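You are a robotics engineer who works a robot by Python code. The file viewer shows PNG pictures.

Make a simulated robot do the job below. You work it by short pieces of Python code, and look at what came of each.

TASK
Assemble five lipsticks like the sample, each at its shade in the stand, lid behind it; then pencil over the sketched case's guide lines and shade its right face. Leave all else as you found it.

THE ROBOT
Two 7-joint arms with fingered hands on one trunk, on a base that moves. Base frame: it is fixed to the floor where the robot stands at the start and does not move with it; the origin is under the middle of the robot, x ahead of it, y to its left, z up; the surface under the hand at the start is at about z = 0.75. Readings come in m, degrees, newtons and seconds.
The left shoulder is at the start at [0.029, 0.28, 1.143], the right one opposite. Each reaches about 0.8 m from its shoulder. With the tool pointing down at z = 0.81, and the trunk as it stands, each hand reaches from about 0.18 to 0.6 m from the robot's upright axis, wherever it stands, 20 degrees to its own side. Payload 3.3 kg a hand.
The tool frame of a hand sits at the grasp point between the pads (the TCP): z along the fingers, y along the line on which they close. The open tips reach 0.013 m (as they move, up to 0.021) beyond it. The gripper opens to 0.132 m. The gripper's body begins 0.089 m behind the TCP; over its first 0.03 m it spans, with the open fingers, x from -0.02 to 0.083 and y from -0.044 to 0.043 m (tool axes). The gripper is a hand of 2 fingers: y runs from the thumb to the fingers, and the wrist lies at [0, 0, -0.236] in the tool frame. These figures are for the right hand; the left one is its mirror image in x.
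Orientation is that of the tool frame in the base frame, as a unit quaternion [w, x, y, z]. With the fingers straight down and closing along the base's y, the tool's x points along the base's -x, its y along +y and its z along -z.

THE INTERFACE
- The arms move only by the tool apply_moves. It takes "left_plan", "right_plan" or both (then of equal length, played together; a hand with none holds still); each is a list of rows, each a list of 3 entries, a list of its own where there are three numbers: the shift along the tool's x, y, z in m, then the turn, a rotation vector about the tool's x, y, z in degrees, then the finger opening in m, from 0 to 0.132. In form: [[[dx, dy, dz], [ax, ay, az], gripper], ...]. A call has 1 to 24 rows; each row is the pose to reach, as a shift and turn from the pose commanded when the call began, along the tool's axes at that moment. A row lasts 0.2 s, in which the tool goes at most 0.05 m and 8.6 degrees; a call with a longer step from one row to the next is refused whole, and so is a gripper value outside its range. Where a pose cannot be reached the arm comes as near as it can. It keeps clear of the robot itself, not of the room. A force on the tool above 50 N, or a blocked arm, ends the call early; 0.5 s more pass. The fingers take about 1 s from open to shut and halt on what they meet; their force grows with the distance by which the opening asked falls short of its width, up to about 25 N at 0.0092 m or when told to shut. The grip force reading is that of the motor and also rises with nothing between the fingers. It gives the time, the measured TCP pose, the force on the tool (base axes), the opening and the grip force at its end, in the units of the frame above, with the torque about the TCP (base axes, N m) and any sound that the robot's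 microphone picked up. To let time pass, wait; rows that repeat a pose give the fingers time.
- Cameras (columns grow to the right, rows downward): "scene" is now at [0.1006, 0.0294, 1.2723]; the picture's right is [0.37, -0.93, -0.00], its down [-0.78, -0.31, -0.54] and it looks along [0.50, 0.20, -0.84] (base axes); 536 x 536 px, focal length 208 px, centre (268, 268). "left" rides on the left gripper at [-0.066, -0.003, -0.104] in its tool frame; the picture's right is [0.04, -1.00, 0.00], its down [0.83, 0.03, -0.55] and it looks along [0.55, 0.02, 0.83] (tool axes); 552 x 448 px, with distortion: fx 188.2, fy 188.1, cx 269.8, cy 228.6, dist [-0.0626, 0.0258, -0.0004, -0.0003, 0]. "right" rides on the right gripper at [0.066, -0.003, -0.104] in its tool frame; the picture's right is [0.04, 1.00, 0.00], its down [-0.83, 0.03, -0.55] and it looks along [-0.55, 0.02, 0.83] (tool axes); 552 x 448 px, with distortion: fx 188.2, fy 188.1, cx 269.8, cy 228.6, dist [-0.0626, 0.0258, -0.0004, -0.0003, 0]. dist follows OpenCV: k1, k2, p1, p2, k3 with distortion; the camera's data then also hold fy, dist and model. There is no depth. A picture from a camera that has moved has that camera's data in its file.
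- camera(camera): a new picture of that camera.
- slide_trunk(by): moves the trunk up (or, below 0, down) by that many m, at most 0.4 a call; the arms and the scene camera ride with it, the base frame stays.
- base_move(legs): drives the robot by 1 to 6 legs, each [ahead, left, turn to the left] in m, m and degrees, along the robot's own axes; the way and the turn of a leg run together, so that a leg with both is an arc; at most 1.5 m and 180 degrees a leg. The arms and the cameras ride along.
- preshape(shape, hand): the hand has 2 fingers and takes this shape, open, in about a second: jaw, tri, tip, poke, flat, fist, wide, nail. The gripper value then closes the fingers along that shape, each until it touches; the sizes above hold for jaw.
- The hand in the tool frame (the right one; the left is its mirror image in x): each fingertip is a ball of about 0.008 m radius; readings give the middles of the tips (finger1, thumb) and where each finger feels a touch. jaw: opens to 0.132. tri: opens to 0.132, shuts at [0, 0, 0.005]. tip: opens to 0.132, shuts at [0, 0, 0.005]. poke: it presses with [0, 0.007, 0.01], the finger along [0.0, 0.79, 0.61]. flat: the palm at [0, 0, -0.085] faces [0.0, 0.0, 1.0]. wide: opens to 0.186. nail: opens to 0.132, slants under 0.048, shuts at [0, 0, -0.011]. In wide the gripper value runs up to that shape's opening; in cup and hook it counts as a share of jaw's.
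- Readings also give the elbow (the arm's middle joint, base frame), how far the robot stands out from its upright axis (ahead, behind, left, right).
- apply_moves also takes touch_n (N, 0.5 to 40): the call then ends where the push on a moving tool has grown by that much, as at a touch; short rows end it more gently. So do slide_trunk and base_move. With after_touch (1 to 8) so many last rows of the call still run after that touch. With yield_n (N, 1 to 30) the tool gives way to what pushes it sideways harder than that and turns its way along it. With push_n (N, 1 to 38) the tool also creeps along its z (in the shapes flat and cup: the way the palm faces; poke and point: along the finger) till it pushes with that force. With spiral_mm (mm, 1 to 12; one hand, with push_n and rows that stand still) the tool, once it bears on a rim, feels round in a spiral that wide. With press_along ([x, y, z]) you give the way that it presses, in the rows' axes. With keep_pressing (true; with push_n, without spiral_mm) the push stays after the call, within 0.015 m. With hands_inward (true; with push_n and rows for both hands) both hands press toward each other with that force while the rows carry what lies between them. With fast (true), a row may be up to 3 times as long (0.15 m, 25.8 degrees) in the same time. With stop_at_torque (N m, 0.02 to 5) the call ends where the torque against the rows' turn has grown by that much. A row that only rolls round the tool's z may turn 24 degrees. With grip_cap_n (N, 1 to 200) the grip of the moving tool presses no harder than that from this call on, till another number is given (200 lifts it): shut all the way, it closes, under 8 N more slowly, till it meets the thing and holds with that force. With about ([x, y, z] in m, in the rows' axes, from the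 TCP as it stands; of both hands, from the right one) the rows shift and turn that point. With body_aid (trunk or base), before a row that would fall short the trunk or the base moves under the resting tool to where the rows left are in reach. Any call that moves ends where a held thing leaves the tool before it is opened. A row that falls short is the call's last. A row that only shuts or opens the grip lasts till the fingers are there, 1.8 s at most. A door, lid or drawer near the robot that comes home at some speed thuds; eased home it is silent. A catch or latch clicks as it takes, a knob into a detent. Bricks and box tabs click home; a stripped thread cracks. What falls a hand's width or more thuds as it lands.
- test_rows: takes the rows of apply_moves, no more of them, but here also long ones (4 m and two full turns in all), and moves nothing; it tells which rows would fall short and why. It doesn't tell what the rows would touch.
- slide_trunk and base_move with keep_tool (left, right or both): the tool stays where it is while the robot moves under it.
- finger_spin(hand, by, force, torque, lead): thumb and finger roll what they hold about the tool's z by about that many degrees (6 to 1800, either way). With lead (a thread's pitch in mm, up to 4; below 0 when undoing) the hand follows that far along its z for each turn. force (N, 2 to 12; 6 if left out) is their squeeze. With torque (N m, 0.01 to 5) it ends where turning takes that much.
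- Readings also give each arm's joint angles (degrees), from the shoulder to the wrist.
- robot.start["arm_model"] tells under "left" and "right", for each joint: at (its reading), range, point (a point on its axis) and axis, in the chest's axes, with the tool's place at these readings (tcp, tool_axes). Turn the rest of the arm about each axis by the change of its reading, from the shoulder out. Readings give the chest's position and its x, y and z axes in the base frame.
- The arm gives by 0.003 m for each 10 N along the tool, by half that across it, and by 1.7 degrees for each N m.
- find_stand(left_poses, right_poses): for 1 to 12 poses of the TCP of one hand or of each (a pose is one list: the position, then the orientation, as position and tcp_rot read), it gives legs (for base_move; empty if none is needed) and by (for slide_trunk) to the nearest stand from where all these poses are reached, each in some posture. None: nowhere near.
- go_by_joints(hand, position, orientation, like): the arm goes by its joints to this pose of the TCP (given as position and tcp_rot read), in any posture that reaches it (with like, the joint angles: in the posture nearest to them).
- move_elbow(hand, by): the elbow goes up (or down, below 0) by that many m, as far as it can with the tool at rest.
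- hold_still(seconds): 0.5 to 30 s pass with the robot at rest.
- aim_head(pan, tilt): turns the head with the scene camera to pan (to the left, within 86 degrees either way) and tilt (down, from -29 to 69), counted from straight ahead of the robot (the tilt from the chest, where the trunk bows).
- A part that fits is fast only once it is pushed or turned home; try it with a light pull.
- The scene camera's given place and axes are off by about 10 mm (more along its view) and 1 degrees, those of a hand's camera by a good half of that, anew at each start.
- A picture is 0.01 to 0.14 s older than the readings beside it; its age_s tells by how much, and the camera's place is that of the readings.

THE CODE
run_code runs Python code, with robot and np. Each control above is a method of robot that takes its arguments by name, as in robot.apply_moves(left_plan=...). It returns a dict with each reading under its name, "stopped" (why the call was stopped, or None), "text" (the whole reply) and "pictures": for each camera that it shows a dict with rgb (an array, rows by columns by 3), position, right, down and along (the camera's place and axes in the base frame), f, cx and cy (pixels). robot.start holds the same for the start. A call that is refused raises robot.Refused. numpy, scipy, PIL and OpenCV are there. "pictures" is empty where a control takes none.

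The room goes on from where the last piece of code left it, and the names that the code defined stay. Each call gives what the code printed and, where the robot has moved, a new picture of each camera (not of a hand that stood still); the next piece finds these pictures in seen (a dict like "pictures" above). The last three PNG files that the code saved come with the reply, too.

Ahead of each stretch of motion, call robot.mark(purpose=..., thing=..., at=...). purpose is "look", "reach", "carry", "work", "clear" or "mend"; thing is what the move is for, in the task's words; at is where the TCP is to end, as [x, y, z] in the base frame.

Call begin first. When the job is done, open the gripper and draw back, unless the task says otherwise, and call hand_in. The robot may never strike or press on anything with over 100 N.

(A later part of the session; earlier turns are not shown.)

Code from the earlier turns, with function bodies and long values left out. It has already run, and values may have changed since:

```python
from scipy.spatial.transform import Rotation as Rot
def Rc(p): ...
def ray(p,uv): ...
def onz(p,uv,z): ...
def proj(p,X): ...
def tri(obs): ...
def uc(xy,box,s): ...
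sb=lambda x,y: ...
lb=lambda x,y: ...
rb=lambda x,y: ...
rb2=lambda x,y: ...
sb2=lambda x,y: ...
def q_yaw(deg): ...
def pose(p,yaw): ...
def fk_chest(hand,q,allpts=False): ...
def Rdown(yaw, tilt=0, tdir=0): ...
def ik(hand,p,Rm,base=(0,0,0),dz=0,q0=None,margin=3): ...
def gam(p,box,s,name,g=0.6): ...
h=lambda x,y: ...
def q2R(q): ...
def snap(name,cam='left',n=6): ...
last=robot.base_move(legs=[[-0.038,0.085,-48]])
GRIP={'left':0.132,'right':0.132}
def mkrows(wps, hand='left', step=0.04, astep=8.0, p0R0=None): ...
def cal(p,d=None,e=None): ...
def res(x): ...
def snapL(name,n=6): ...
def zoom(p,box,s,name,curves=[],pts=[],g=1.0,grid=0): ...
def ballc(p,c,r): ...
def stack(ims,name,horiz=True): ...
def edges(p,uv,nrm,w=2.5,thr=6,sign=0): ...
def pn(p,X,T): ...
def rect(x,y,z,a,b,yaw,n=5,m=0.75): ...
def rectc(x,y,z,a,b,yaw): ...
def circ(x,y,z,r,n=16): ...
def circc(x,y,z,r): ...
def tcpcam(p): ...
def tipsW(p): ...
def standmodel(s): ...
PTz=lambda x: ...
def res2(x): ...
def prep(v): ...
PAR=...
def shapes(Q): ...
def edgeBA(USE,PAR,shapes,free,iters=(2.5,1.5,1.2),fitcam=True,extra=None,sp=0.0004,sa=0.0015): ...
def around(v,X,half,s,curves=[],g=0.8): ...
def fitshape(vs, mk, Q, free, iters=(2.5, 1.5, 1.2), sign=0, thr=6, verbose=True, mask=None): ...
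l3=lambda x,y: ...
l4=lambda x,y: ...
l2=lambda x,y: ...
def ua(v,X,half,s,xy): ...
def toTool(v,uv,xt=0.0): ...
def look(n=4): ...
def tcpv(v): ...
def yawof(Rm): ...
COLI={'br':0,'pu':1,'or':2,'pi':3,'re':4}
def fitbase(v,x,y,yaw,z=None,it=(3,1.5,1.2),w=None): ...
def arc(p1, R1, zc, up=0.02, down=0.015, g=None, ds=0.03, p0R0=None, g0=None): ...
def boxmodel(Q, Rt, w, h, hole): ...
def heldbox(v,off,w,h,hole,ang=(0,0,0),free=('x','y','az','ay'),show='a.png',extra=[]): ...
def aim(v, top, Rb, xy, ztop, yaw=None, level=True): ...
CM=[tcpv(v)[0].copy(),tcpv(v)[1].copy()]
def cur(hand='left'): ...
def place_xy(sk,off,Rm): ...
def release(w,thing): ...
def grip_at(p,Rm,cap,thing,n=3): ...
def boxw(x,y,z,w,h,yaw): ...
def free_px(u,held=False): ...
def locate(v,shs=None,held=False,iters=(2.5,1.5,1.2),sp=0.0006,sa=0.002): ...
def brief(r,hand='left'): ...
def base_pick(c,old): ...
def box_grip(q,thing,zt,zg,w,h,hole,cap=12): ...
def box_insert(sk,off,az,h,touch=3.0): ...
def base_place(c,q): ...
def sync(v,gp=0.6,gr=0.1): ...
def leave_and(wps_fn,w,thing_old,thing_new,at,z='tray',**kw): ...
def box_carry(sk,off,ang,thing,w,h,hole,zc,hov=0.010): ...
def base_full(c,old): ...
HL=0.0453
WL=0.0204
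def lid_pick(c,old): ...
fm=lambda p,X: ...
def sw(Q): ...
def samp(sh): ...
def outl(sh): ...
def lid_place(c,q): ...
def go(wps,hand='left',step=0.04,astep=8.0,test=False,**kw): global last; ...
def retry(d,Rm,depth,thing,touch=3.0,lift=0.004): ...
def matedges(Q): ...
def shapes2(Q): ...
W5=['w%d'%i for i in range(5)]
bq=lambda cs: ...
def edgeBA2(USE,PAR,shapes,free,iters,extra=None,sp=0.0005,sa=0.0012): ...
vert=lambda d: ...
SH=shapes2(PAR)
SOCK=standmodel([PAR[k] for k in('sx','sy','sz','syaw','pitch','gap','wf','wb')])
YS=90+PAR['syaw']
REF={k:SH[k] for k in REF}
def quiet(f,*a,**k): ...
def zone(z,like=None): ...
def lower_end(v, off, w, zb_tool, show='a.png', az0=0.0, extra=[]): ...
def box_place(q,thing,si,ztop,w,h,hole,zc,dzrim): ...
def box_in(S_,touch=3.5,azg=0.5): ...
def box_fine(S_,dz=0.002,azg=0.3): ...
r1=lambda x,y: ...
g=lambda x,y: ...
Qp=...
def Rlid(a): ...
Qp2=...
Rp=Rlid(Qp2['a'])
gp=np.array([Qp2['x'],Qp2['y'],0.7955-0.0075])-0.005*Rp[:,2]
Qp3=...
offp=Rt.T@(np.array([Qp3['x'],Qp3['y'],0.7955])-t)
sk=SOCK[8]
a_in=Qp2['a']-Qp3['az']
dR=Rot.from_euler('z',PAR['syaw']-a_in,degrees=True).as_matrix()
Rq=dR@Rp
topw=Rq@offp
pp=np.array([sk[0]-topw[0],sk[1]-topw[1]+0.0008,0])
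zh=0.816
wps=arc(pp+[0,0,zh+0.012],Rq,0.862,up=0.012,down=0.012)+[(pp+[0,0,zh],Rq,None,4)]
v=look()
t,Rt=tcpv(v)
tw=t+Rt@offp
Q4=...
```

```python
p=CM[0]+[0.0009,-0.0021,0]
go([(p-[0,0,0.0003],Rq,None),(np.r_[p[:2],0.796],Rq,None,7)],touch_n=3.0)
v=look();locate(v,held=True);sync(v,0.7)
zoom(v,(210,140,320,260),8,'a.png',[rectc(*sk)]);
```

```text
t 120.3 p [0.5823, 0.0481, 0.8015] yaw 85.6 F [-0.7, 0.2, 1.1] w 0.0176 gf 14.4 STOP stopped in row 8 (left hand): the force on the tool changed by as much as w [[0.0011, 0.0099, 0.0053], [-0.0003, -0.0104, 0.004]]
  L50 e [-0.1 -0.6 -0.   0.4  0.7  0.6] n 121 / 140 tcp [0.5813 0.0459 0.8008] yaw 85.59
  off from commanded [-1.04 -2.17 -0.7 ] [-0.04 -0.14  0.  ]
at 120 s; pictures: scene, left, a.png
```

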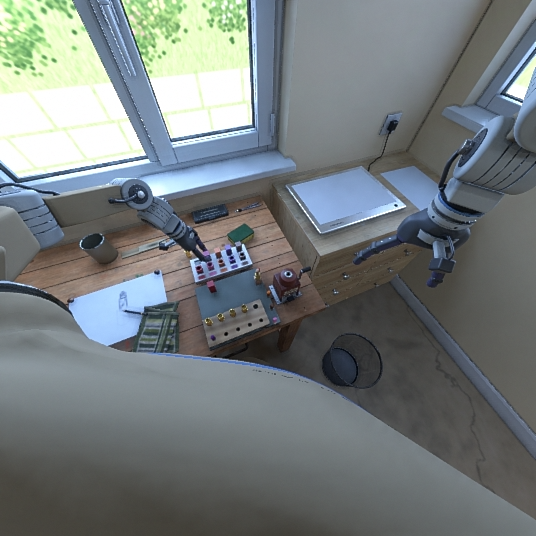

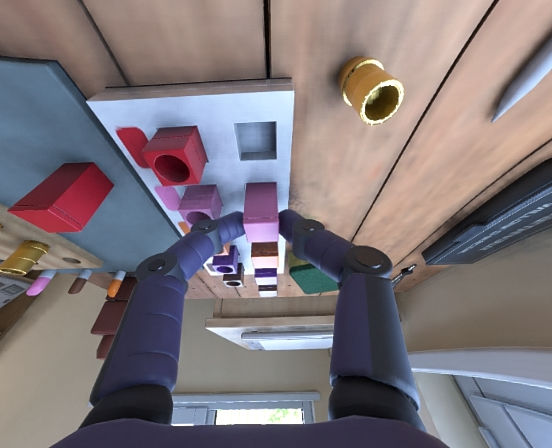

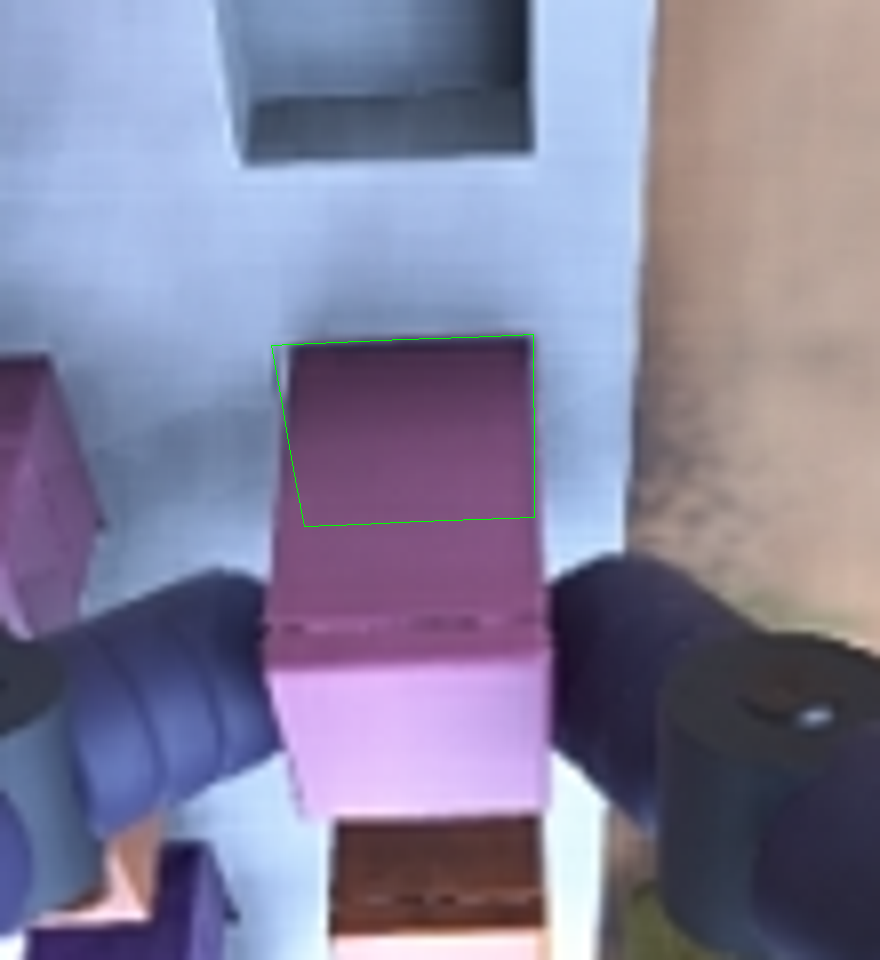

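```python
CM[0]=np.r_[p[:2]+0.7*(tcpv(v)[0][:2]-p[:2]),tcpv(v)[0][2]];REF.pop('s8',None)
_go_src_limit=0.004
def go(wps,hand='left',step=0.04,astep=8.0,test=False,**kw):
    global last
    p0,R0=cur(hand);rows=mkrows(wps,hand,step,astep)
    if test: print(len(rows),robot.test_rows(**{hand+'_plan':rows})['text'].split('\n')[:3]);return
    last=robot.apply_moves(**{hand+'_plan':rows},**kw);GRIP[hand]=rows[-1][2];brief(last,hand)
    if hand=='left':
        Pp=np.array([p0]+[p0+R0@np.array(r[0]) for r in rows]);Rs=[R0]+[R0@Rot.from_rotvec(np.radians(r[1])).as_matrix() for r in rows]
        CM[0],CM[1]=Pp[-1],Rs[-1]
        if last['stopped'] or 'push_n' in kw:
            import re
            mm=re.search(r'row (\d+)',last['stopped'] or '');k=int(mm.group(1)) if mm else len(rows)
            m=np.array(last['left_position']);best=None
            for i in range(max(0,k-3),min(k,len(rows))):
                d=Pp[i+1]-Pp[i];t=np.clip((m-Pp[i])@d/max(d@d,1e-12),0,1);x=Pp[i]+t*d
                if best is None or np.linalg.norm(x-m)<=best[0]: best=(np.linalg.norm(x-m),x,i)
            CM[0],CM[1]=best[1],Rs[best[2]+1]
            if best[0]>0.004 or 'push_n' in kw: CM[0]=np.r_[CM[0][:2],m[2]] if np.linalg.norm(m[:2]-CM[0][:2])<0.004 else m
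    return last
q=lid_pick('re','pink lid')
if q['moved']<0.0015: S_=box_place(q,'red lid',9,PAR['zl'],WL,HL,0,0.862,0.0097)
```

```text
t 121.5 p [0.5822, 0.0481, 0.8012] yaw 85.5 F [-1.0, 0.2, 0.8] w 0.0283 gf 0.1  
t 123.1 p [0.4582, 0.0732, 0.8298] yaw 85.7 F [0.1, 0.4, 0.4] w 0.0298 gf 0.0  
  L51 e [-0.  -0.6 -0.2 -1.  -0.4  1.2] n 117 / 119 tcp [0.458  0.0721 0.8299] yaw 85.63
  off from commanded [ 0.43  0.23 -1.57] [-0.01 -0.08  0.13]
{'x': 0.4574, 'y': 0.0722, 'a': -3.7975} n 20 med 0.12
moved 0.0002876017914187782
t 125.3 p [0.4583, 0.0718, 0.8002] yaw 86.0 F [-0.4, 0.0, 0.4] w 0.02 gf 11.9  [[-0.0002, 0.0091, 0.0038], [-0.0005, -0.0122, 0.0039]]
  L52 e [-0.   0.3 -0.   0.7 -1.  -0.9] n 126 / 130 tcp [0.4576 0.0727 0.8001] yaw 86.09
  off from commanded [ 0.19  0.56 -1.41] [-0.06 -0.26 -0.11]
{'x': 0.4583, 'y': 0.0713, 'az': -1.087, 'ay': -0.4} n 30 med 0.19
top in tool [ 1.34 -0.73 -3.41] bottom [0.4585 0.0716 0.7582] yaw -2.82 axis [ 0.0049  0.0059 -1.    ]
t 128.2 p [0.5828, 0.0872, 0.8138] yaw 85.7 F [0.3, -0.2, 0.4] w 0.0198 gf 12.4  [[-0.0002, 0.0093, 0.0041], [0.0006, -0.0117, 0.0038]]
  L53 e [ 0.4 -0.4 -0.2  0.2  0.4 -0.8] n 110 / 128 tcp [0.5824 0.087  0.814 ] yaw 85.56
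  off from commanded [-0.94  0.77 -0.81] [-0.2   0.    0.28]
{'x': 0.0001, 'y': -0.0002, 'az': -0.4629} n 20 med 0.2
top off [ 1.3388 -0.7324 -3.4101] lower end [ 0.0559 -0.2341 39.2428] -0.46289109448180293
at 128 s; pictures: scene, left, b.png, a.png
```

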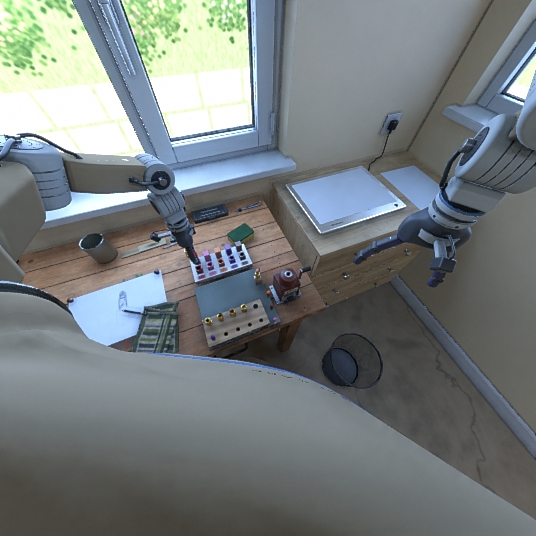

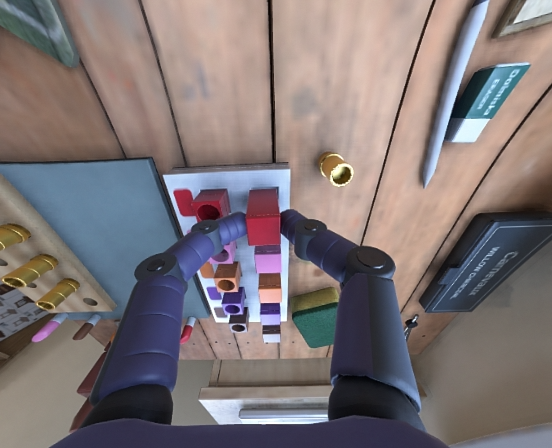

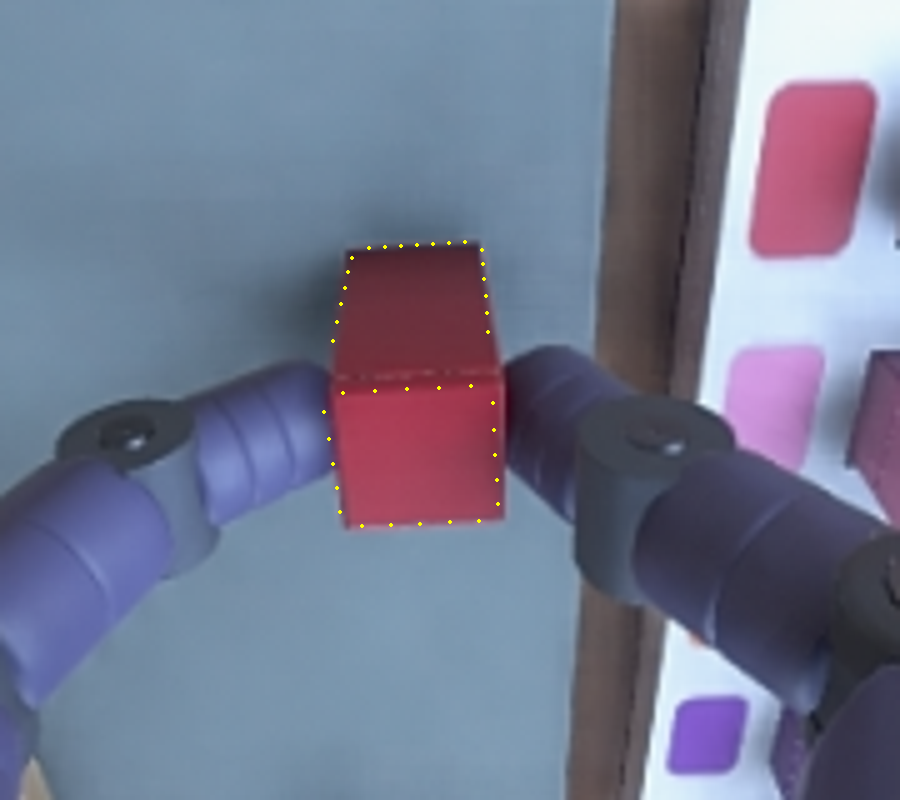

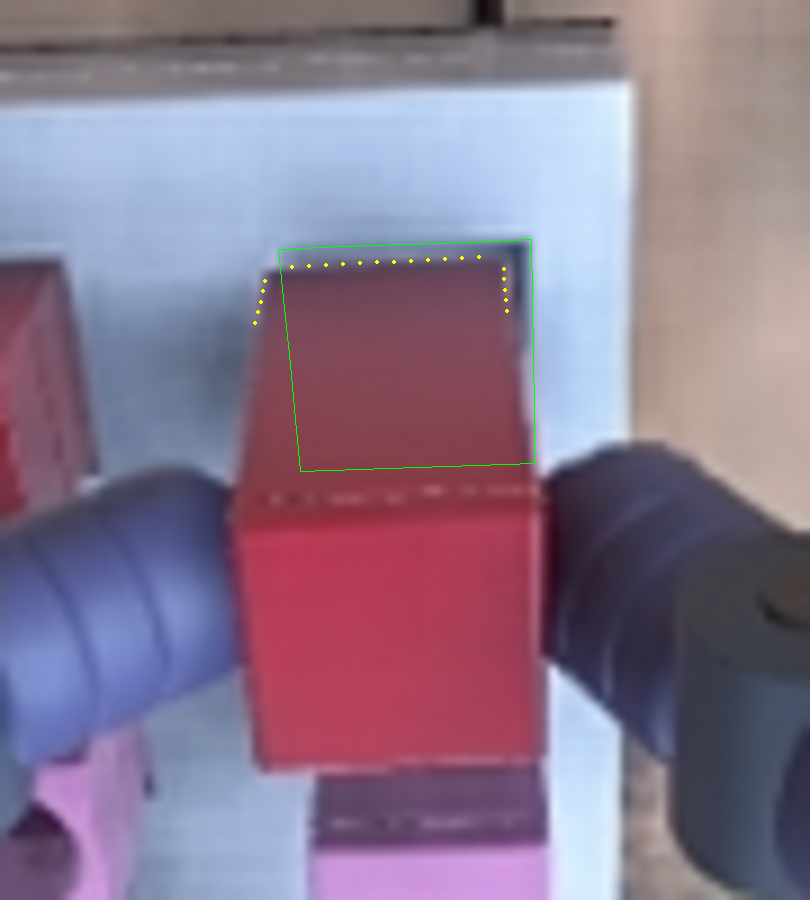

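```python
S_['ob'][0]=0.75*S_['ob'][0]+0.25*S_['off'][0];S_['ob'][1]-=0.0002
ok=box_in(S_,azg=0.3);print(ok)
RSL=0.0083
def fit_ring(vs,x,y,z,free=('x','y'),it=(3,1.5,1.2)):
    def mk(Q):
        X,T=circ(Q['x'],Q['y'],Q['z'],Q['ri'],24);return [(X,-T)]
    return fitshape(vs,mk,dict(x=x,y=y,z=z,ri=0.0061),list(free),it,sign=1)
q5=fit_ring(['L8','L10','L49','L50','L53','L23','L4'],0.6394,0.107,0.7887,('x','y','z','ri'))
if ok:
    tgt=np.array([q5['x'],q5['y'],q5['z']-0.002])
    leave_and(lambda:arc(tgt+[0,0,0.04],Rdown(YS),0.833,up=0.012,g=0.027)+[(tgt+[0,0,0.025],Rdown(YS),None,3)],0.029,'red lid','stray gold sleeve',tgt)
    v=look();locate(v);sync(v,0.7)
    q=fit_ring([v],q5['x'],q5['y'],q5['z'],('x','y','ri'))
    zoom(v,(190,120,340,270),6,'a.png',[circc(q['x'],q['y'],q['z'],q['ri'])]);
```

```text
correction [ 1.08 -0.94]
t 129.6 p [0.5862, 0.0848, 0.8111] yaw 85.1 F [0.0, 0.8, 1.7] w 0.0192 gf 12.2 STOP stopped in row 4 (left hand): the force on the tool changed by as much as w [[0.0005, 0.0096, 0.0043], [-0.0002, -0.0115, 0.004]]
  L54 e [-0.  -0.  -0.2  0.4  0.9  0.7] n 100 / 123 tcp [0.5847 0.0854 0.8106] yaw 84.97
  off from commanded [ 1.04 -0.59 -0.46] [-0.16  0.12 -0.17]
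dz 10.6 err [ 0.96 -0.7 ]
False
{'x': 0.6392, 'y': 0.106, 'z': 0.7894, 'ri': 0.0063} n 162 med 0.19
at 130 s; pictures: scene, left, c.png
```

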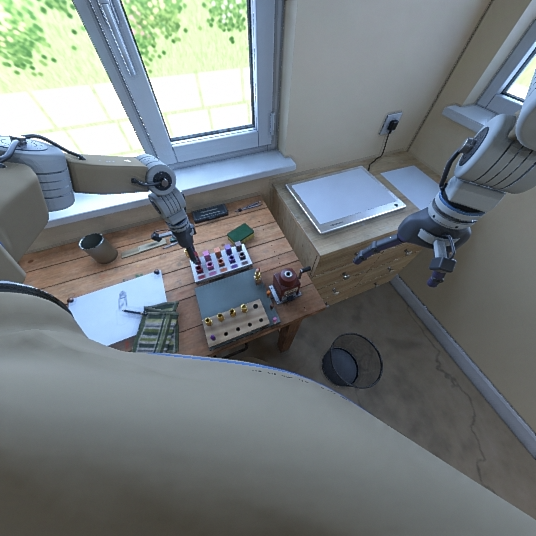

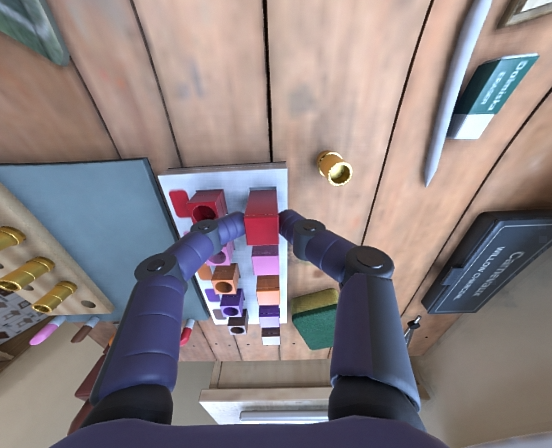

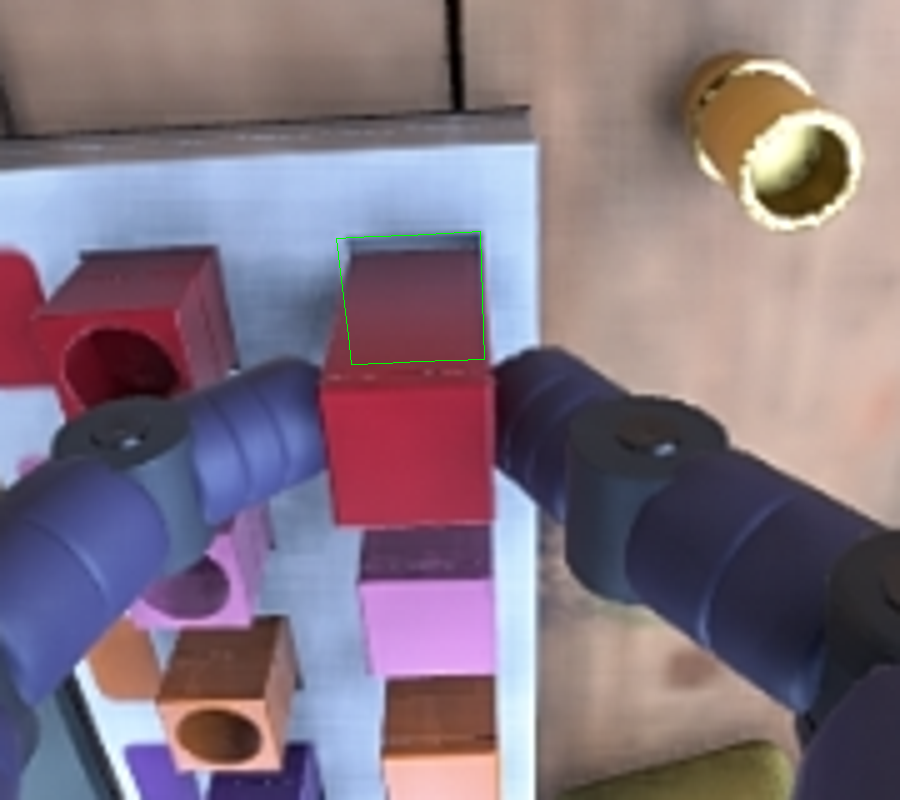

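```python
v='L54';t,Rt=tcpv(v);sk=SOCK[9]
ob,az=lower_end(v,[0.001,-0.0002],WL,t[2]-PAR['sz'],extra=[rectc(*sk)]);err=(t+Rt@ob)[:2]-sk[:2];print(err*1000)
v=retry(-err*0.9,Rdown(YS),0.010,'red lid',touch=3.0)
dz=tcpv(v)[0][2]-S_['zgr'];print(dz);ok=dz<0.003
zoom(v,(180,140,360,300),5,'c.png',[rectc(*sk)]);
```

```text
{'x': 0.0011, 'y': -0.0001, 'az': 1.9145} n 22 med 0.07
[ 0.587  -1.4036]
t 131.5 p [0.5859, 0.0867, 0.801] yaw 85.1 F [-0.4, -0.1, 0.7] w 0.0192 gf 11.7 STOP stopped in row 6 (left hand): the force on the tool changed by as much as w [[-0.0004, 0.0102, 0.0051], [0.0002, -0.0107, 0.0026]]
  L55 e [-0.2 -0.5  0.4 -1.2  1.9  1.2] n 92 / 123 tcp [0.5842 0.0864 0.8008] yaw 85.00
  off from commanded [ 0.39 -0.41 -0.2 ] [-0.21  0.13 -0.28]
0.000727391320031856
at 132 s; pictures: scene, left, a.png, c.png
```

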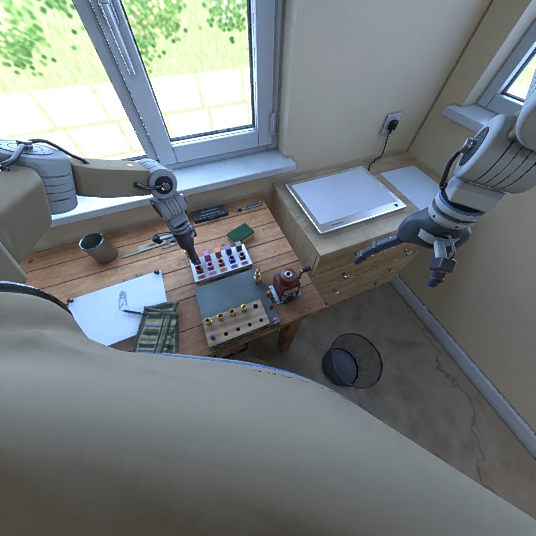

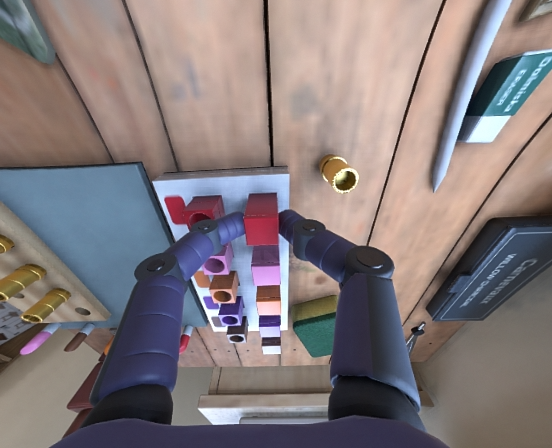

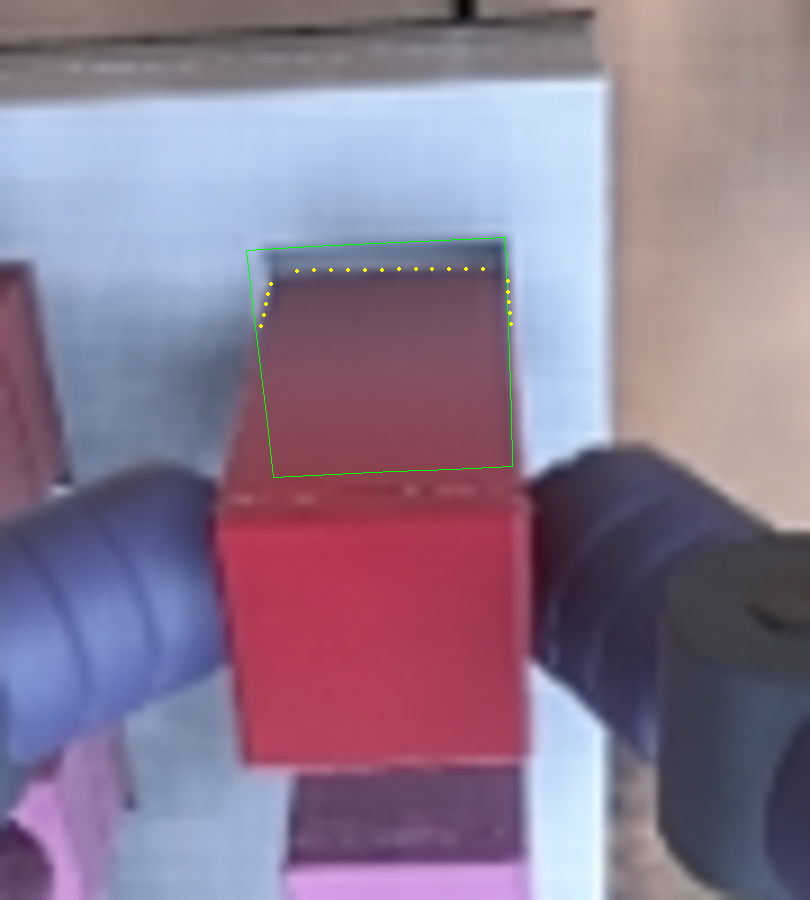

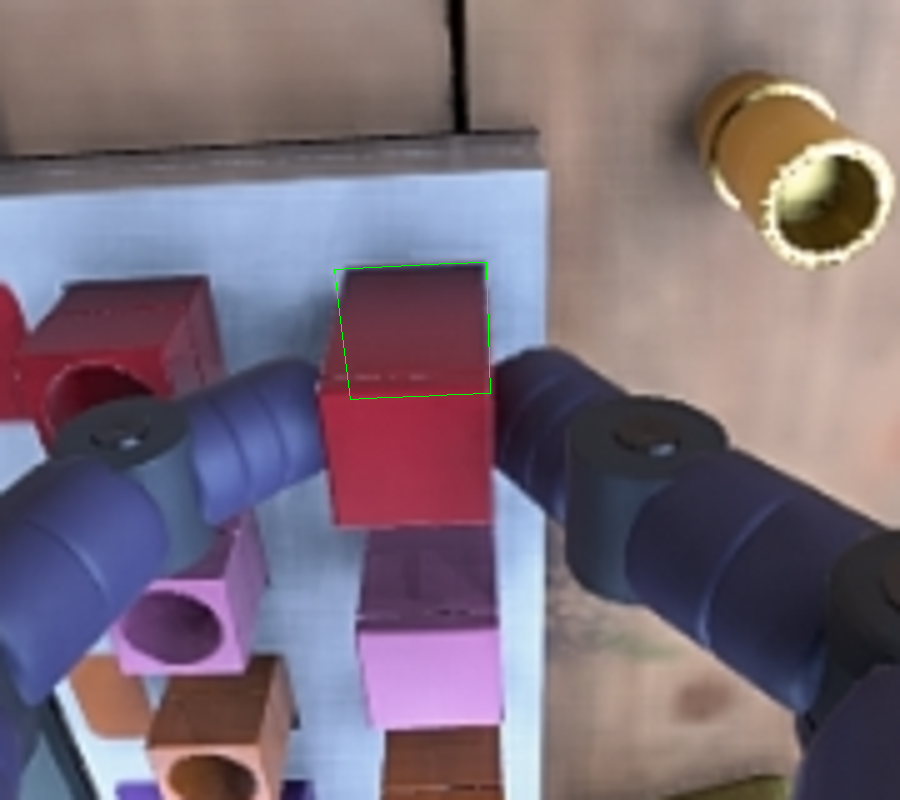

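```python
tgt=np.array([q5['x'],q5['y'],q5['z']-0.002])
leave_and(lambda:arc(tgt+[0,0,0.042],Rdown(72),0.833,up=0.012,g=0.026)+[(tgt+[0,0,0.025],Rdown(72),None,3)],0.029,'red lid','stray gold sleeve',tgt)
v=look();locate(v);sync(v,0.5)
q=fit_ring([v],q5['x'],q5['y'],q5['z'],('x','y','ri'))
# seated bases
BS={}
for c,i in COLI.items():
    vs={'re':['L49','L50','L32','L36','L37','L31',v],'pi':['L32','L36','L37','L31','L40','L41','L28'],'or':['L40','L41','L44','L45','L46','L29','L53','L55'],'pu':['L44','L45','L46','L29','L28','L38','L55'],'br':['L29','L32','L36','L37','L38','L20','L55']}[c]
    for vv in vs: quiet(locate,vv,[SH[k] for k in W5+['so','sl5','h2','h3','h4','h5']]+[SH['s%d'%j] for j in ([9] if int(vv[1:])<53 else [])+([8] if int(vv[1:])<49 else [])],True)
    BS[c]=fitshape(vs,lambda Q:[('c',(Q['x'],Q['y'],Q['z'],Q['r'])),('r',(Q['x'],Q['y'],Q['z'],0.0207,0.0207,Q['a']))],dict(x=SOCK[i][0],y=SOCK[i][1],z=0.7915,r=0.0081,a=-4.7),['x','y','z','r','a'],mask=lambda p,X:free_px(proj(p,X),True))
    print(c,(BS[c]['x']-SOCK[i][0])*1000,(BS[c]['y']-SOCK[i][1])*1000)
zoom(v,(60,120,340,330),4,'a.png',[circc(q['x'],q['y'],q['z'],q['ri'])]+[circc(b['x'],b['y'],b['z'],b['r']) for b in BS.values()]);
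```

```text
t 132.7 p [0.5859, 0.0864, 0.8009] yaw 85.1 F [-0.1, 0.0, -0.1] w 0.0291 gf 0.0  
t 134.5 p [0.6388, 0.1068, 0.8127] yaw 72.0 F [-0.9, 0.3, 0.9] w 0.0267 gf 0.1  
  L56 e [ 0.3 -0.4 -0.1  0.6  0.3  1.4] n 89 / 129 tcp [0.6389 0.1063 0.8129] yaw 72.01
  off from commanded [-0.3   0.27  0.54] [-0.03  0.23  0.01]
{'x': 0.6388, 'y': 0.106, 'ri': 0.0064} n 24 med 0.17
{'x': 0.5295, 'y': -0.0698, 'z': 0.7926, 'r': 0.0082, 'a': -4.0272} n 183 med 0.15
br 0.48135204700194834 0.46329251675006344
{'x': 0.5319, 'y': -0.0301, 'z': 0.7924, 'r': 0.0083, 'a': -4.3589} n 238 med 0.15
pu -0.4672236882035108 0.38426043983232416
{'x': 0.5352, 'y': 0.0102, 'z': 0.7924, 'r': 0.0083, 'a': -4.507} n 276 med 0.15
or -0.3770884367240157 0.8063739731522523
{'x': 0.5394, 'y': 0.0495, 'z': 0.7925, 'r': 0.0083, 'a': -5.6197} n 226 med 0.16
pi 0.48978044072733873 0.28213808705859766
{'x': 0.5422, 'y': 0.0893, 'z': 0.7924, 'r': 0.0083, 'a': -3.7155} n 215 med 0.18
re 0.059975743114004665 0.2352134106331505
at 134 s; pictures: scene, left, a.png
```

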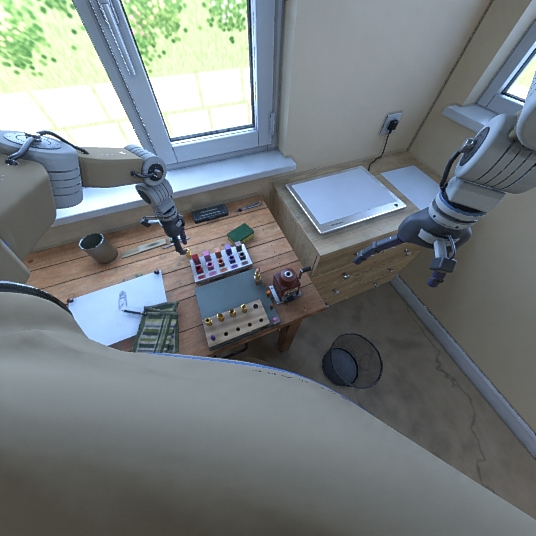

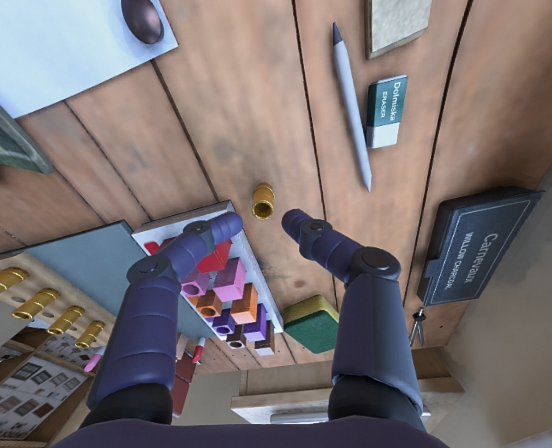

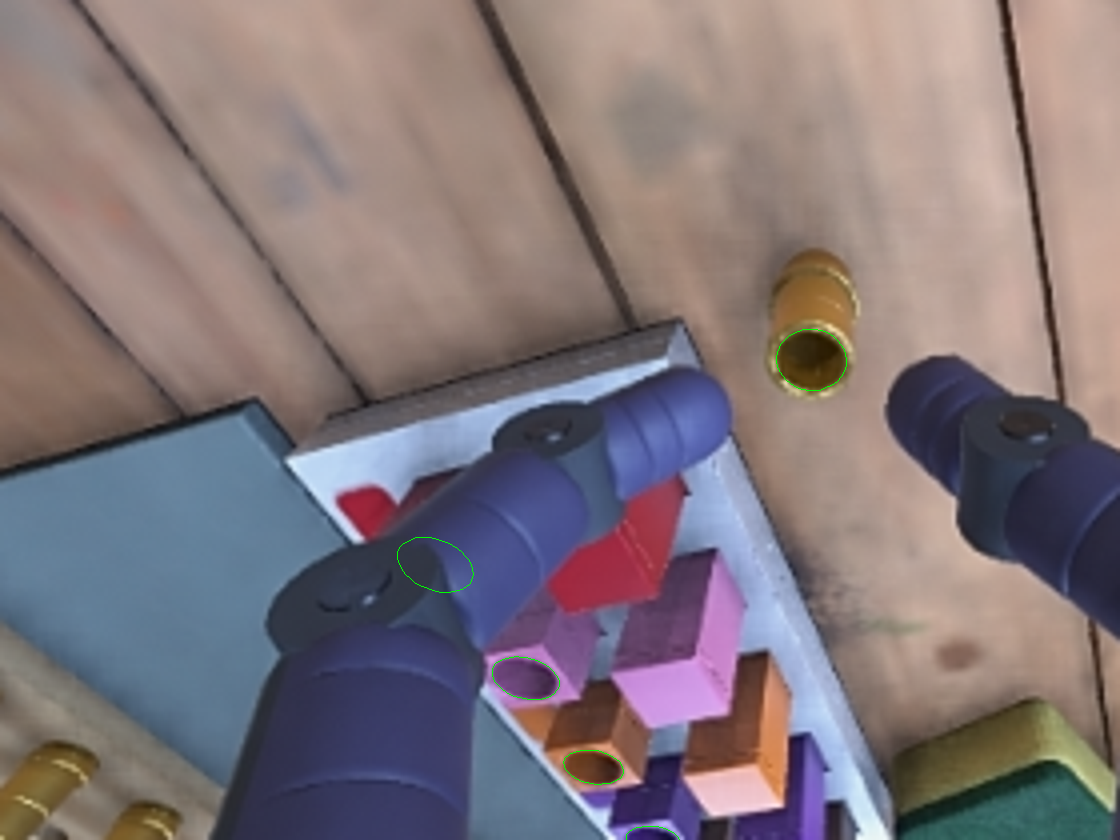

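```python
grip_at([q['x'],q['y'],q5['z']-0.002],Rdown(72),18,'stray gold sleeve',n=4)
v=look();locate(v,held=True);sync(v,0.7);vg=v
qh=fit_ring([v],q['x'],q['y'],q5['z'],('x','y','ri'))
def neararc(p,c,r,n=14,span=75):
    d=p['position'][:2]-np.array(c[:2]);a0=np.arctan2(d[1],d[0]);t=a0+np.radians(np.linspace(-span,span,n))
    return np.c_[c[0]+r*np.cos(t),c[1]+r*np.sin(t),c[2]+0*t],np.c_[-np.sin(t),np.cos(t),0*t]
p_=cal(v)
Qb=fitshape([v],lambda Q:[neararc(p_,(qh['x'],qh['y'],Q['z']),Q['r'])],dict(z=0.751,r=0.0078),['z','r'])
p0_=cal('L56');Qb0=fitshape(['L56'],lambda Q:[neararc(p0_,(q['x'],q['y'],Q['z']),Q['r'])],dict(z=0.751,r=0.0078),['z','r'])
zoom(v,(225,170,300,250),12,'a.png',[circc(qh['x'],qh['y'],qh['z'],qh['ri']),neararc(p_,(qh['x'],qh['y'],Qb['z']),Qb['r'])[0]]);
t,Rt=tcpv(v);print(Rt.T@(np.array([qh['x'],qh['y'],qh['z']])-t)*1000)
```

```text
t 136.8 p [0.6401, 0.1059, 0.7883] yaw 72.0 F [0.2, 0.3, 0.6] w 0.0136 gf 17.8  [[0.0007, 0.0067, 0.0048], [-0.0002, -0.0081, 0.0035]]
  L57 e [ 0.  -0.2 -0.5  1.6 -0.9  0.2] n 75 / 106 tcp [0.6398 0.105  0.787 ] yaw 72.02
  off from commanded [ 0.93 -1.04 -0.32] [-0.03  0.16  0.02]
{'x': 0.6406, 'y': 0.105, 'ri': 0.0064} n 24 med 0.18
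{'z': 0.7502, 'r': 0.0077} n 14 med 0.13
{'z': 0.7527, 'r': 0.0084} n 13 med 0.27
[-0.2993 -0.7802 -2.3244]
at 137 s; pictures: scene, left, a.png
```

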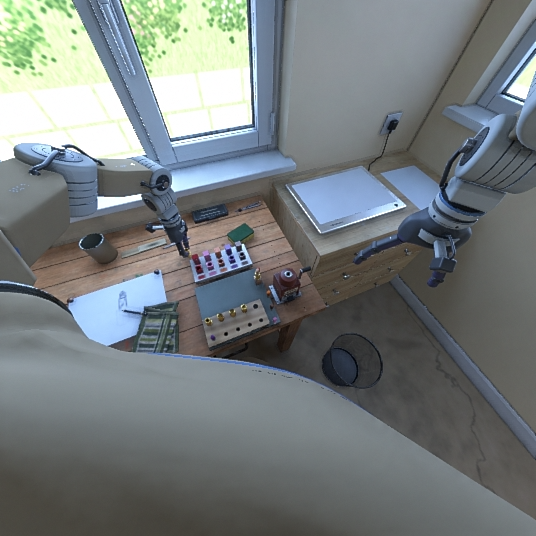

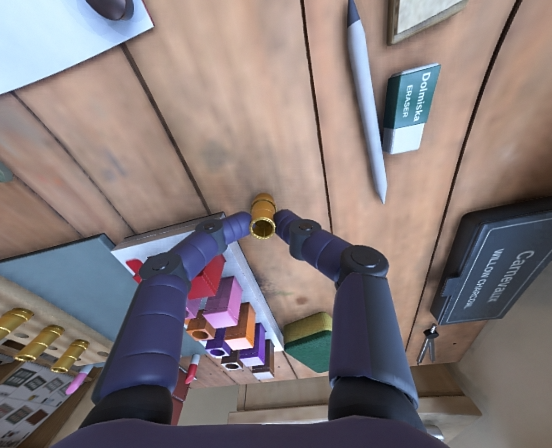

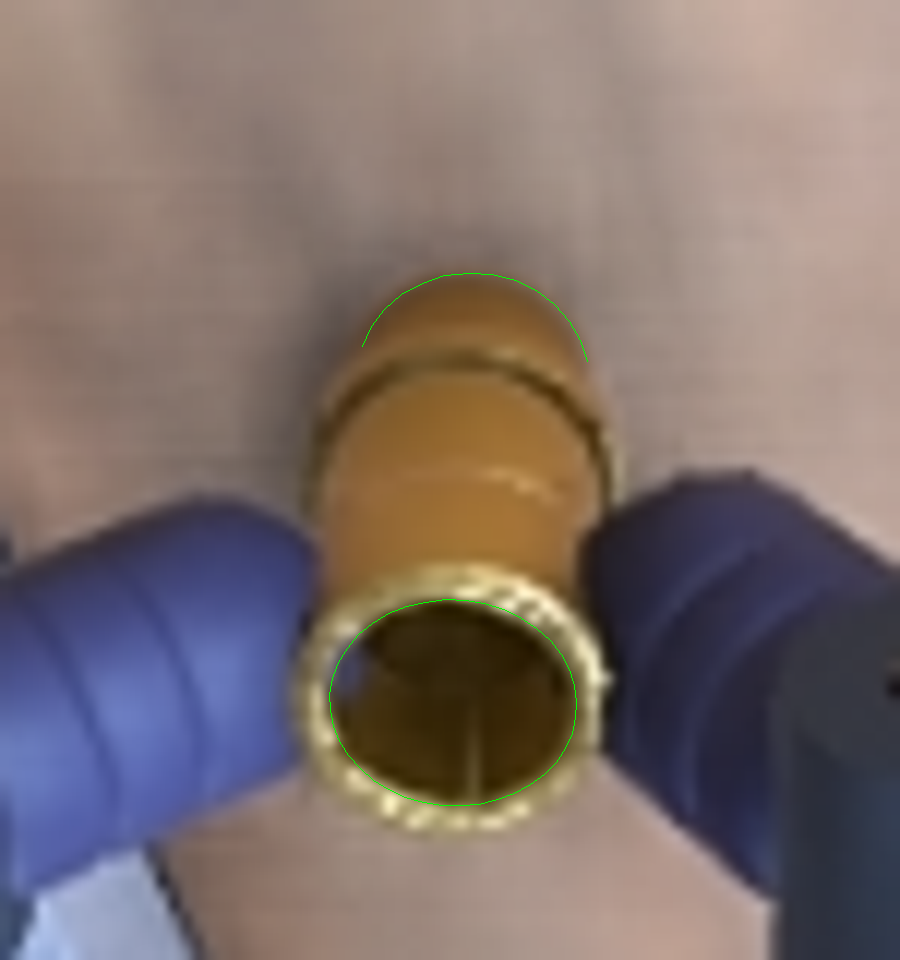

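```python
LS=0.0390;RSP=0.0077
def sleeve_meas(v,off,show='a.png',extra=[]):
    t,Rt=tcpv(v);c=t+Rt@off;p_=cal(v)
    qh=quiet(fit_ring,[v],c[0],c[1],c[2],('x','y'),(2,1.3,1.0));ot=Rt.T@(np.array([qh['x'],qh['y'],qh['z']])-t)
    zb=c[2]-LS
    Qb=fitshape([v],lambda Q:[neararc(p_,(Q['x'],Q['y'],zb),RSP,20,80)],dict(x=qh['x'],y=qh['y']),['x','y'],(1.8,1.2,1.0))
    ob=Rt.T@(np.array([Qb['x'],Qb['y'],zb])-t)
    if show: zoom(v,(225,165,300,250),11,show,[circc(qh['x'],qh['y'],qh['z'],0.0063),neararc(p_,(Qb['x'],Qb['y'],zb),RSP,20,80)[0]]+extra,g=0.85)
    print('top in tool',(ot*1000).round(2),'bottom',(ob*1000).round(2));return ot,ob
for c,b in BS.items(): REF['B'+c]=('r',(b['x'],b['y'],b['z'],0.0207,0.0207,b['a']));REF['C'+c]=('c',(b['x'],b['y'],b['z'],b['r']))
off=Rt.T@(np.array([qh['x'],qh['y'],qh['z']])-t)
ot,ob=sleeve_meas(v,off,None)
def sleeve_carry(c,ot,ob,thing,yaw=None,hov=0.005):
    b=BS[c];Rm=Rdown(YS if yaw is None else yaw);o=(ot+ob)/2;pp=place_xy((b['x'],b['y']),o,Rm);zh=b['z']+ob[2]-0.001+hov
    robot.mark(purpose='carry',thing=thing,at=[pp[0],pp[1],b['z']+ob[2]-0.0135])
    go(arc(pp+[0,0,zh+0.011],Rm,0.858,up=0.008,down=0.01)+[(pp+[0,0,zh],Rm,None,4)])
    v=look();locate(v,[x for k,x in REF.items() if k not in('B'+c,'C'+c)],held=True);sync(v,0.5)
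    ot,ob=sleeve_meas(v,ot,extra=[circc(b['x'],b['y'],b['z'],b['r'])]);t,Rt=tcpv(v)
    print('bottom err',(((t+Rt@ob)[:2]-[b['x'],b['y']])*1000).round(2));return v,ot,ob
v,ot,ob=sleeve_carry('re',ot,ob,'gold sleeve for the red lipstick')
```

```text
{'x': 0.6404, 'y': 0.1053} n 19 med 0.12
top in tool [-0.5  -0.44 -2.32] bottom [-0.54 -0.64 36.68]
t 139.5 p [0.5412, 0.0897, 0.8338] yaw 85.4 F [-0.4, -0.3, -0.6] w 0.0138 gf 18.6  [[-0.0002, 0.0066, 0.005], [0.0, -0.0072, 0.0035]]
  L58 e [ 0.3 -0.1 -0.6  0.3 -0.6  1.2] n 213 / 244 tcp [0.5411 0.0893 0.8324] yaw 85.32
  off from commanded [-0.6   0.54 -0.61] [-0.02  0.17  0.04]
{'x': 0.5417, 'y': 0.0898} n 20 med 0.11
top in tool [-0.43 -0.2  -2.32] bottom [-0.56 -0.73 36.68]
bottom err [-0.51  0.55]
at 140 s; pictures: scene, left, a.png
```

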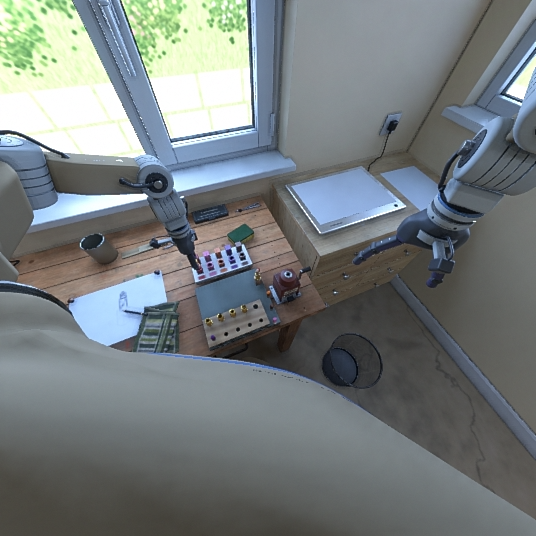

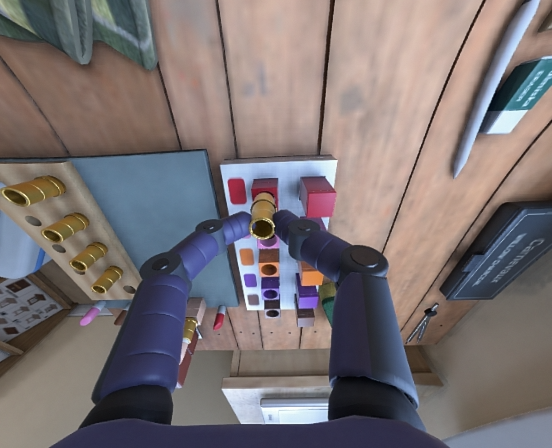

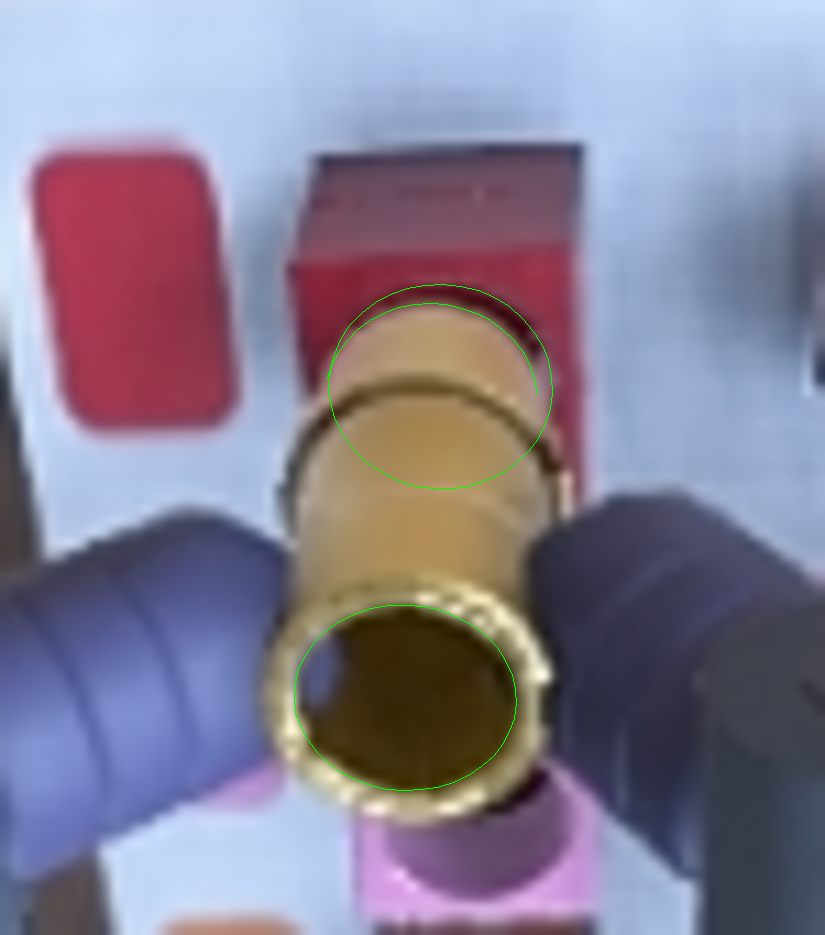

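```python
def sleeve_in(c,ob,thing,touch=4.0,bias=(0,-0.0003)):
    b=BS[c];Rm=CM[1];pp=place_xy((b['x']+bias[0],b['y']+bias[1]),ob,Rm);z0=CM[0][2];zf=b['z']+ob[2]-0.0135
    print('correction',((pp[:2]-CM[0][:2])*1000).round(2))
    robot.mark(purpose='work',thing=thing,at=[pp[0],pp[1],zf])
    go([(pp+[0,0,z0-0.0003],Rm,None),(pp+[0,0,zf-0.005],Rm,None,7)],touch_n=touch)
    v=look();locate(v,[x for k,x in REF.items() if k not in('B'+c,'C'+c)],held=True);sync(v,0.7);t,Rt=tcpv(v)
    depth=b['z']-(t+Rt@ob)[2];print('depth %.1f'%(depth*1000),'err',(((t+Rt@ob)[:2]-[b['x'],b['y']])*1000).round(2))
    zoom(v,(225,165,300,250),11,'c.png',[circc(b['x'],b['y'],b['z'],b['r'])],g=0.85);return v,depth
v,depth=sleeve_in('re',ob,'gold sleeve for the red lipstick')
```

```text
correction [ 0.1  -0.59]
t 141.1 p [0.5404, 0.09, 0.8264] yaw 85.4 F [0.7, 0.0, -0.6] w 0.0138 gf 18.2 STOP stopped in row 5 (left hand): the force on the tool changed by as much as w [[0.0, 0.0067, 0.0047], [0.0001, -0.008, 0.0032]]
  L59 e [ 0.2 -0.8 -0.2  0.1  0.8  0.7] n 214 / 244 tcp [0.5406 0.0887 0.8262] yaw 85.36
  off from commanded [-0.85  0.29 -0.18] [-0.08  0.1   0.08]
depth 2.8 err [-0.93 -0.06]
at 141 s; pictures: scene, left, c.png
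```

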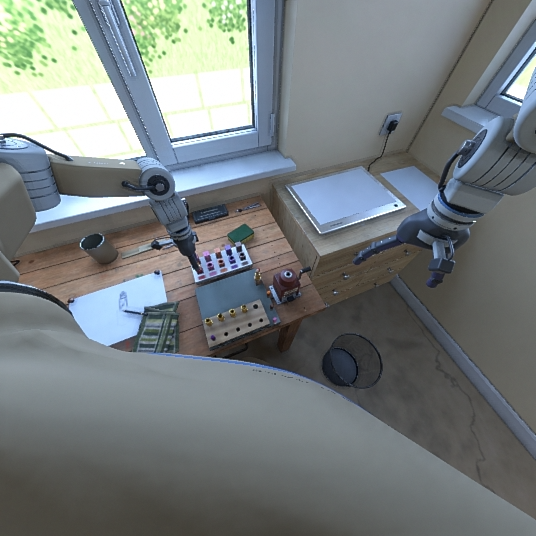

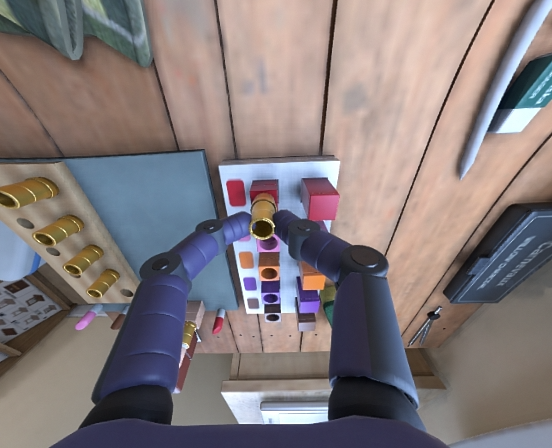

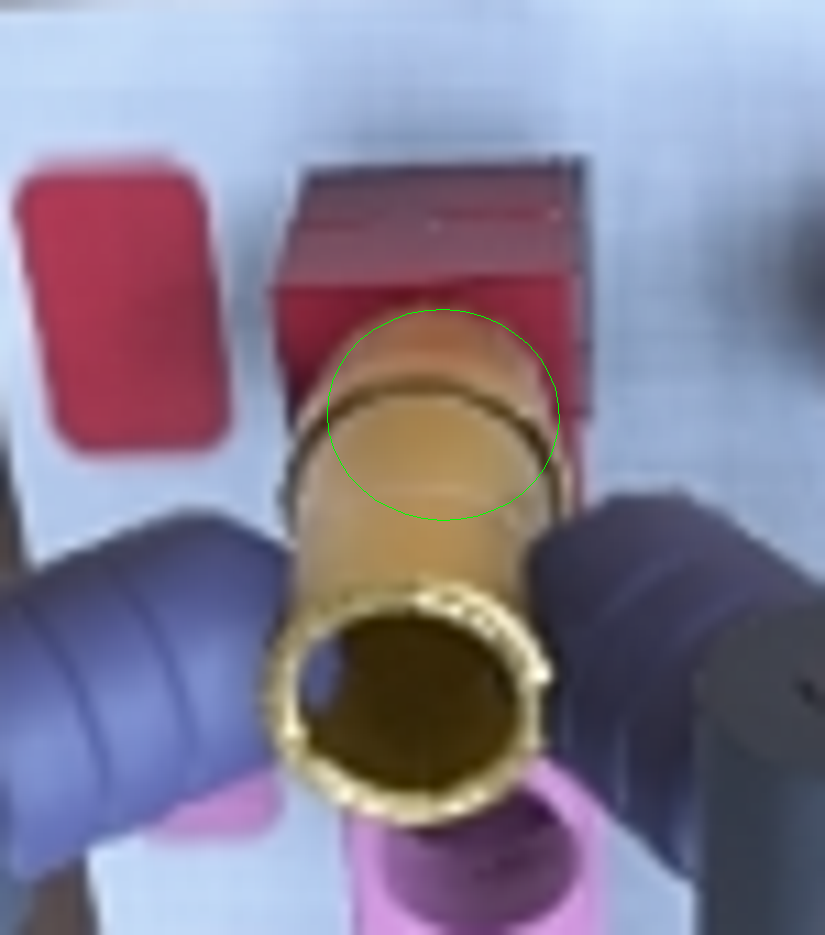

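```python
def base_seen(v,c):
    # near edge and near parts of the side edges of the base's top, which a held sleeve leaves in view
    b=BS[c];p_=cal(v)
    def mk(Q):
        X,T=rect(Q['x'],Q['y'],b['z'],0.0207,0.0207,b['a'],13,0.9);k=np.r_[13:26,9:13,26:30];return [(X[k],T[k])]
    return fitshape([v],mk,dict(x=b['x'],y=b['y']),['x','y'],(2,1.3,1.0))
def at_rim(v,c,ob):
    b=BS[c];Qb=base_seen(v,c);t,Rt=tcpv(v);p_=cal(v);c0=t+Rt@ob
    Qs=fitshape([v],lambda Q:[neararc(p_,(Q['x'],Q['y'],b['z']),RSP,20,75)],dict(x=c0[0],y=c0[1]+0.001),['x','y'],(1.8,1.2,1.0))
    zoom(v,(235,175,290,225),16,'a.png',[rectc(Qb['x'],Qb['y'],b['z'],.0207,.0207,b['a']),circc(Qb['x'],Qb['y'],b['z'],b['r'])],[proj(p_,neararc(p_,(Qs['x'],Qs['y'],b['z']),RSP,20,75)[0])],g=0.8)
    err=np.array([Qs['x']-Qb['x'],Qs['y']-Qb['y']]);print('base moved',(Qb['x']-b['x'])*1000,(Qb['y']-b['y'])*1000,'spigot-hole',err*1000);return err,Qb
err,Qb=at_rim(v,'re',ob)
```

```text
{'x': 0.5429, 'y': 0.0893} n 17 med 0.16
{'x': 0.5417, 'y': 0.0902} n 20 med 0.18
base moved 0.624629323501158 0.059759760257238614 spigot-hole [-1.1849  0.8866]
at 141 s; pictures: a.png
```

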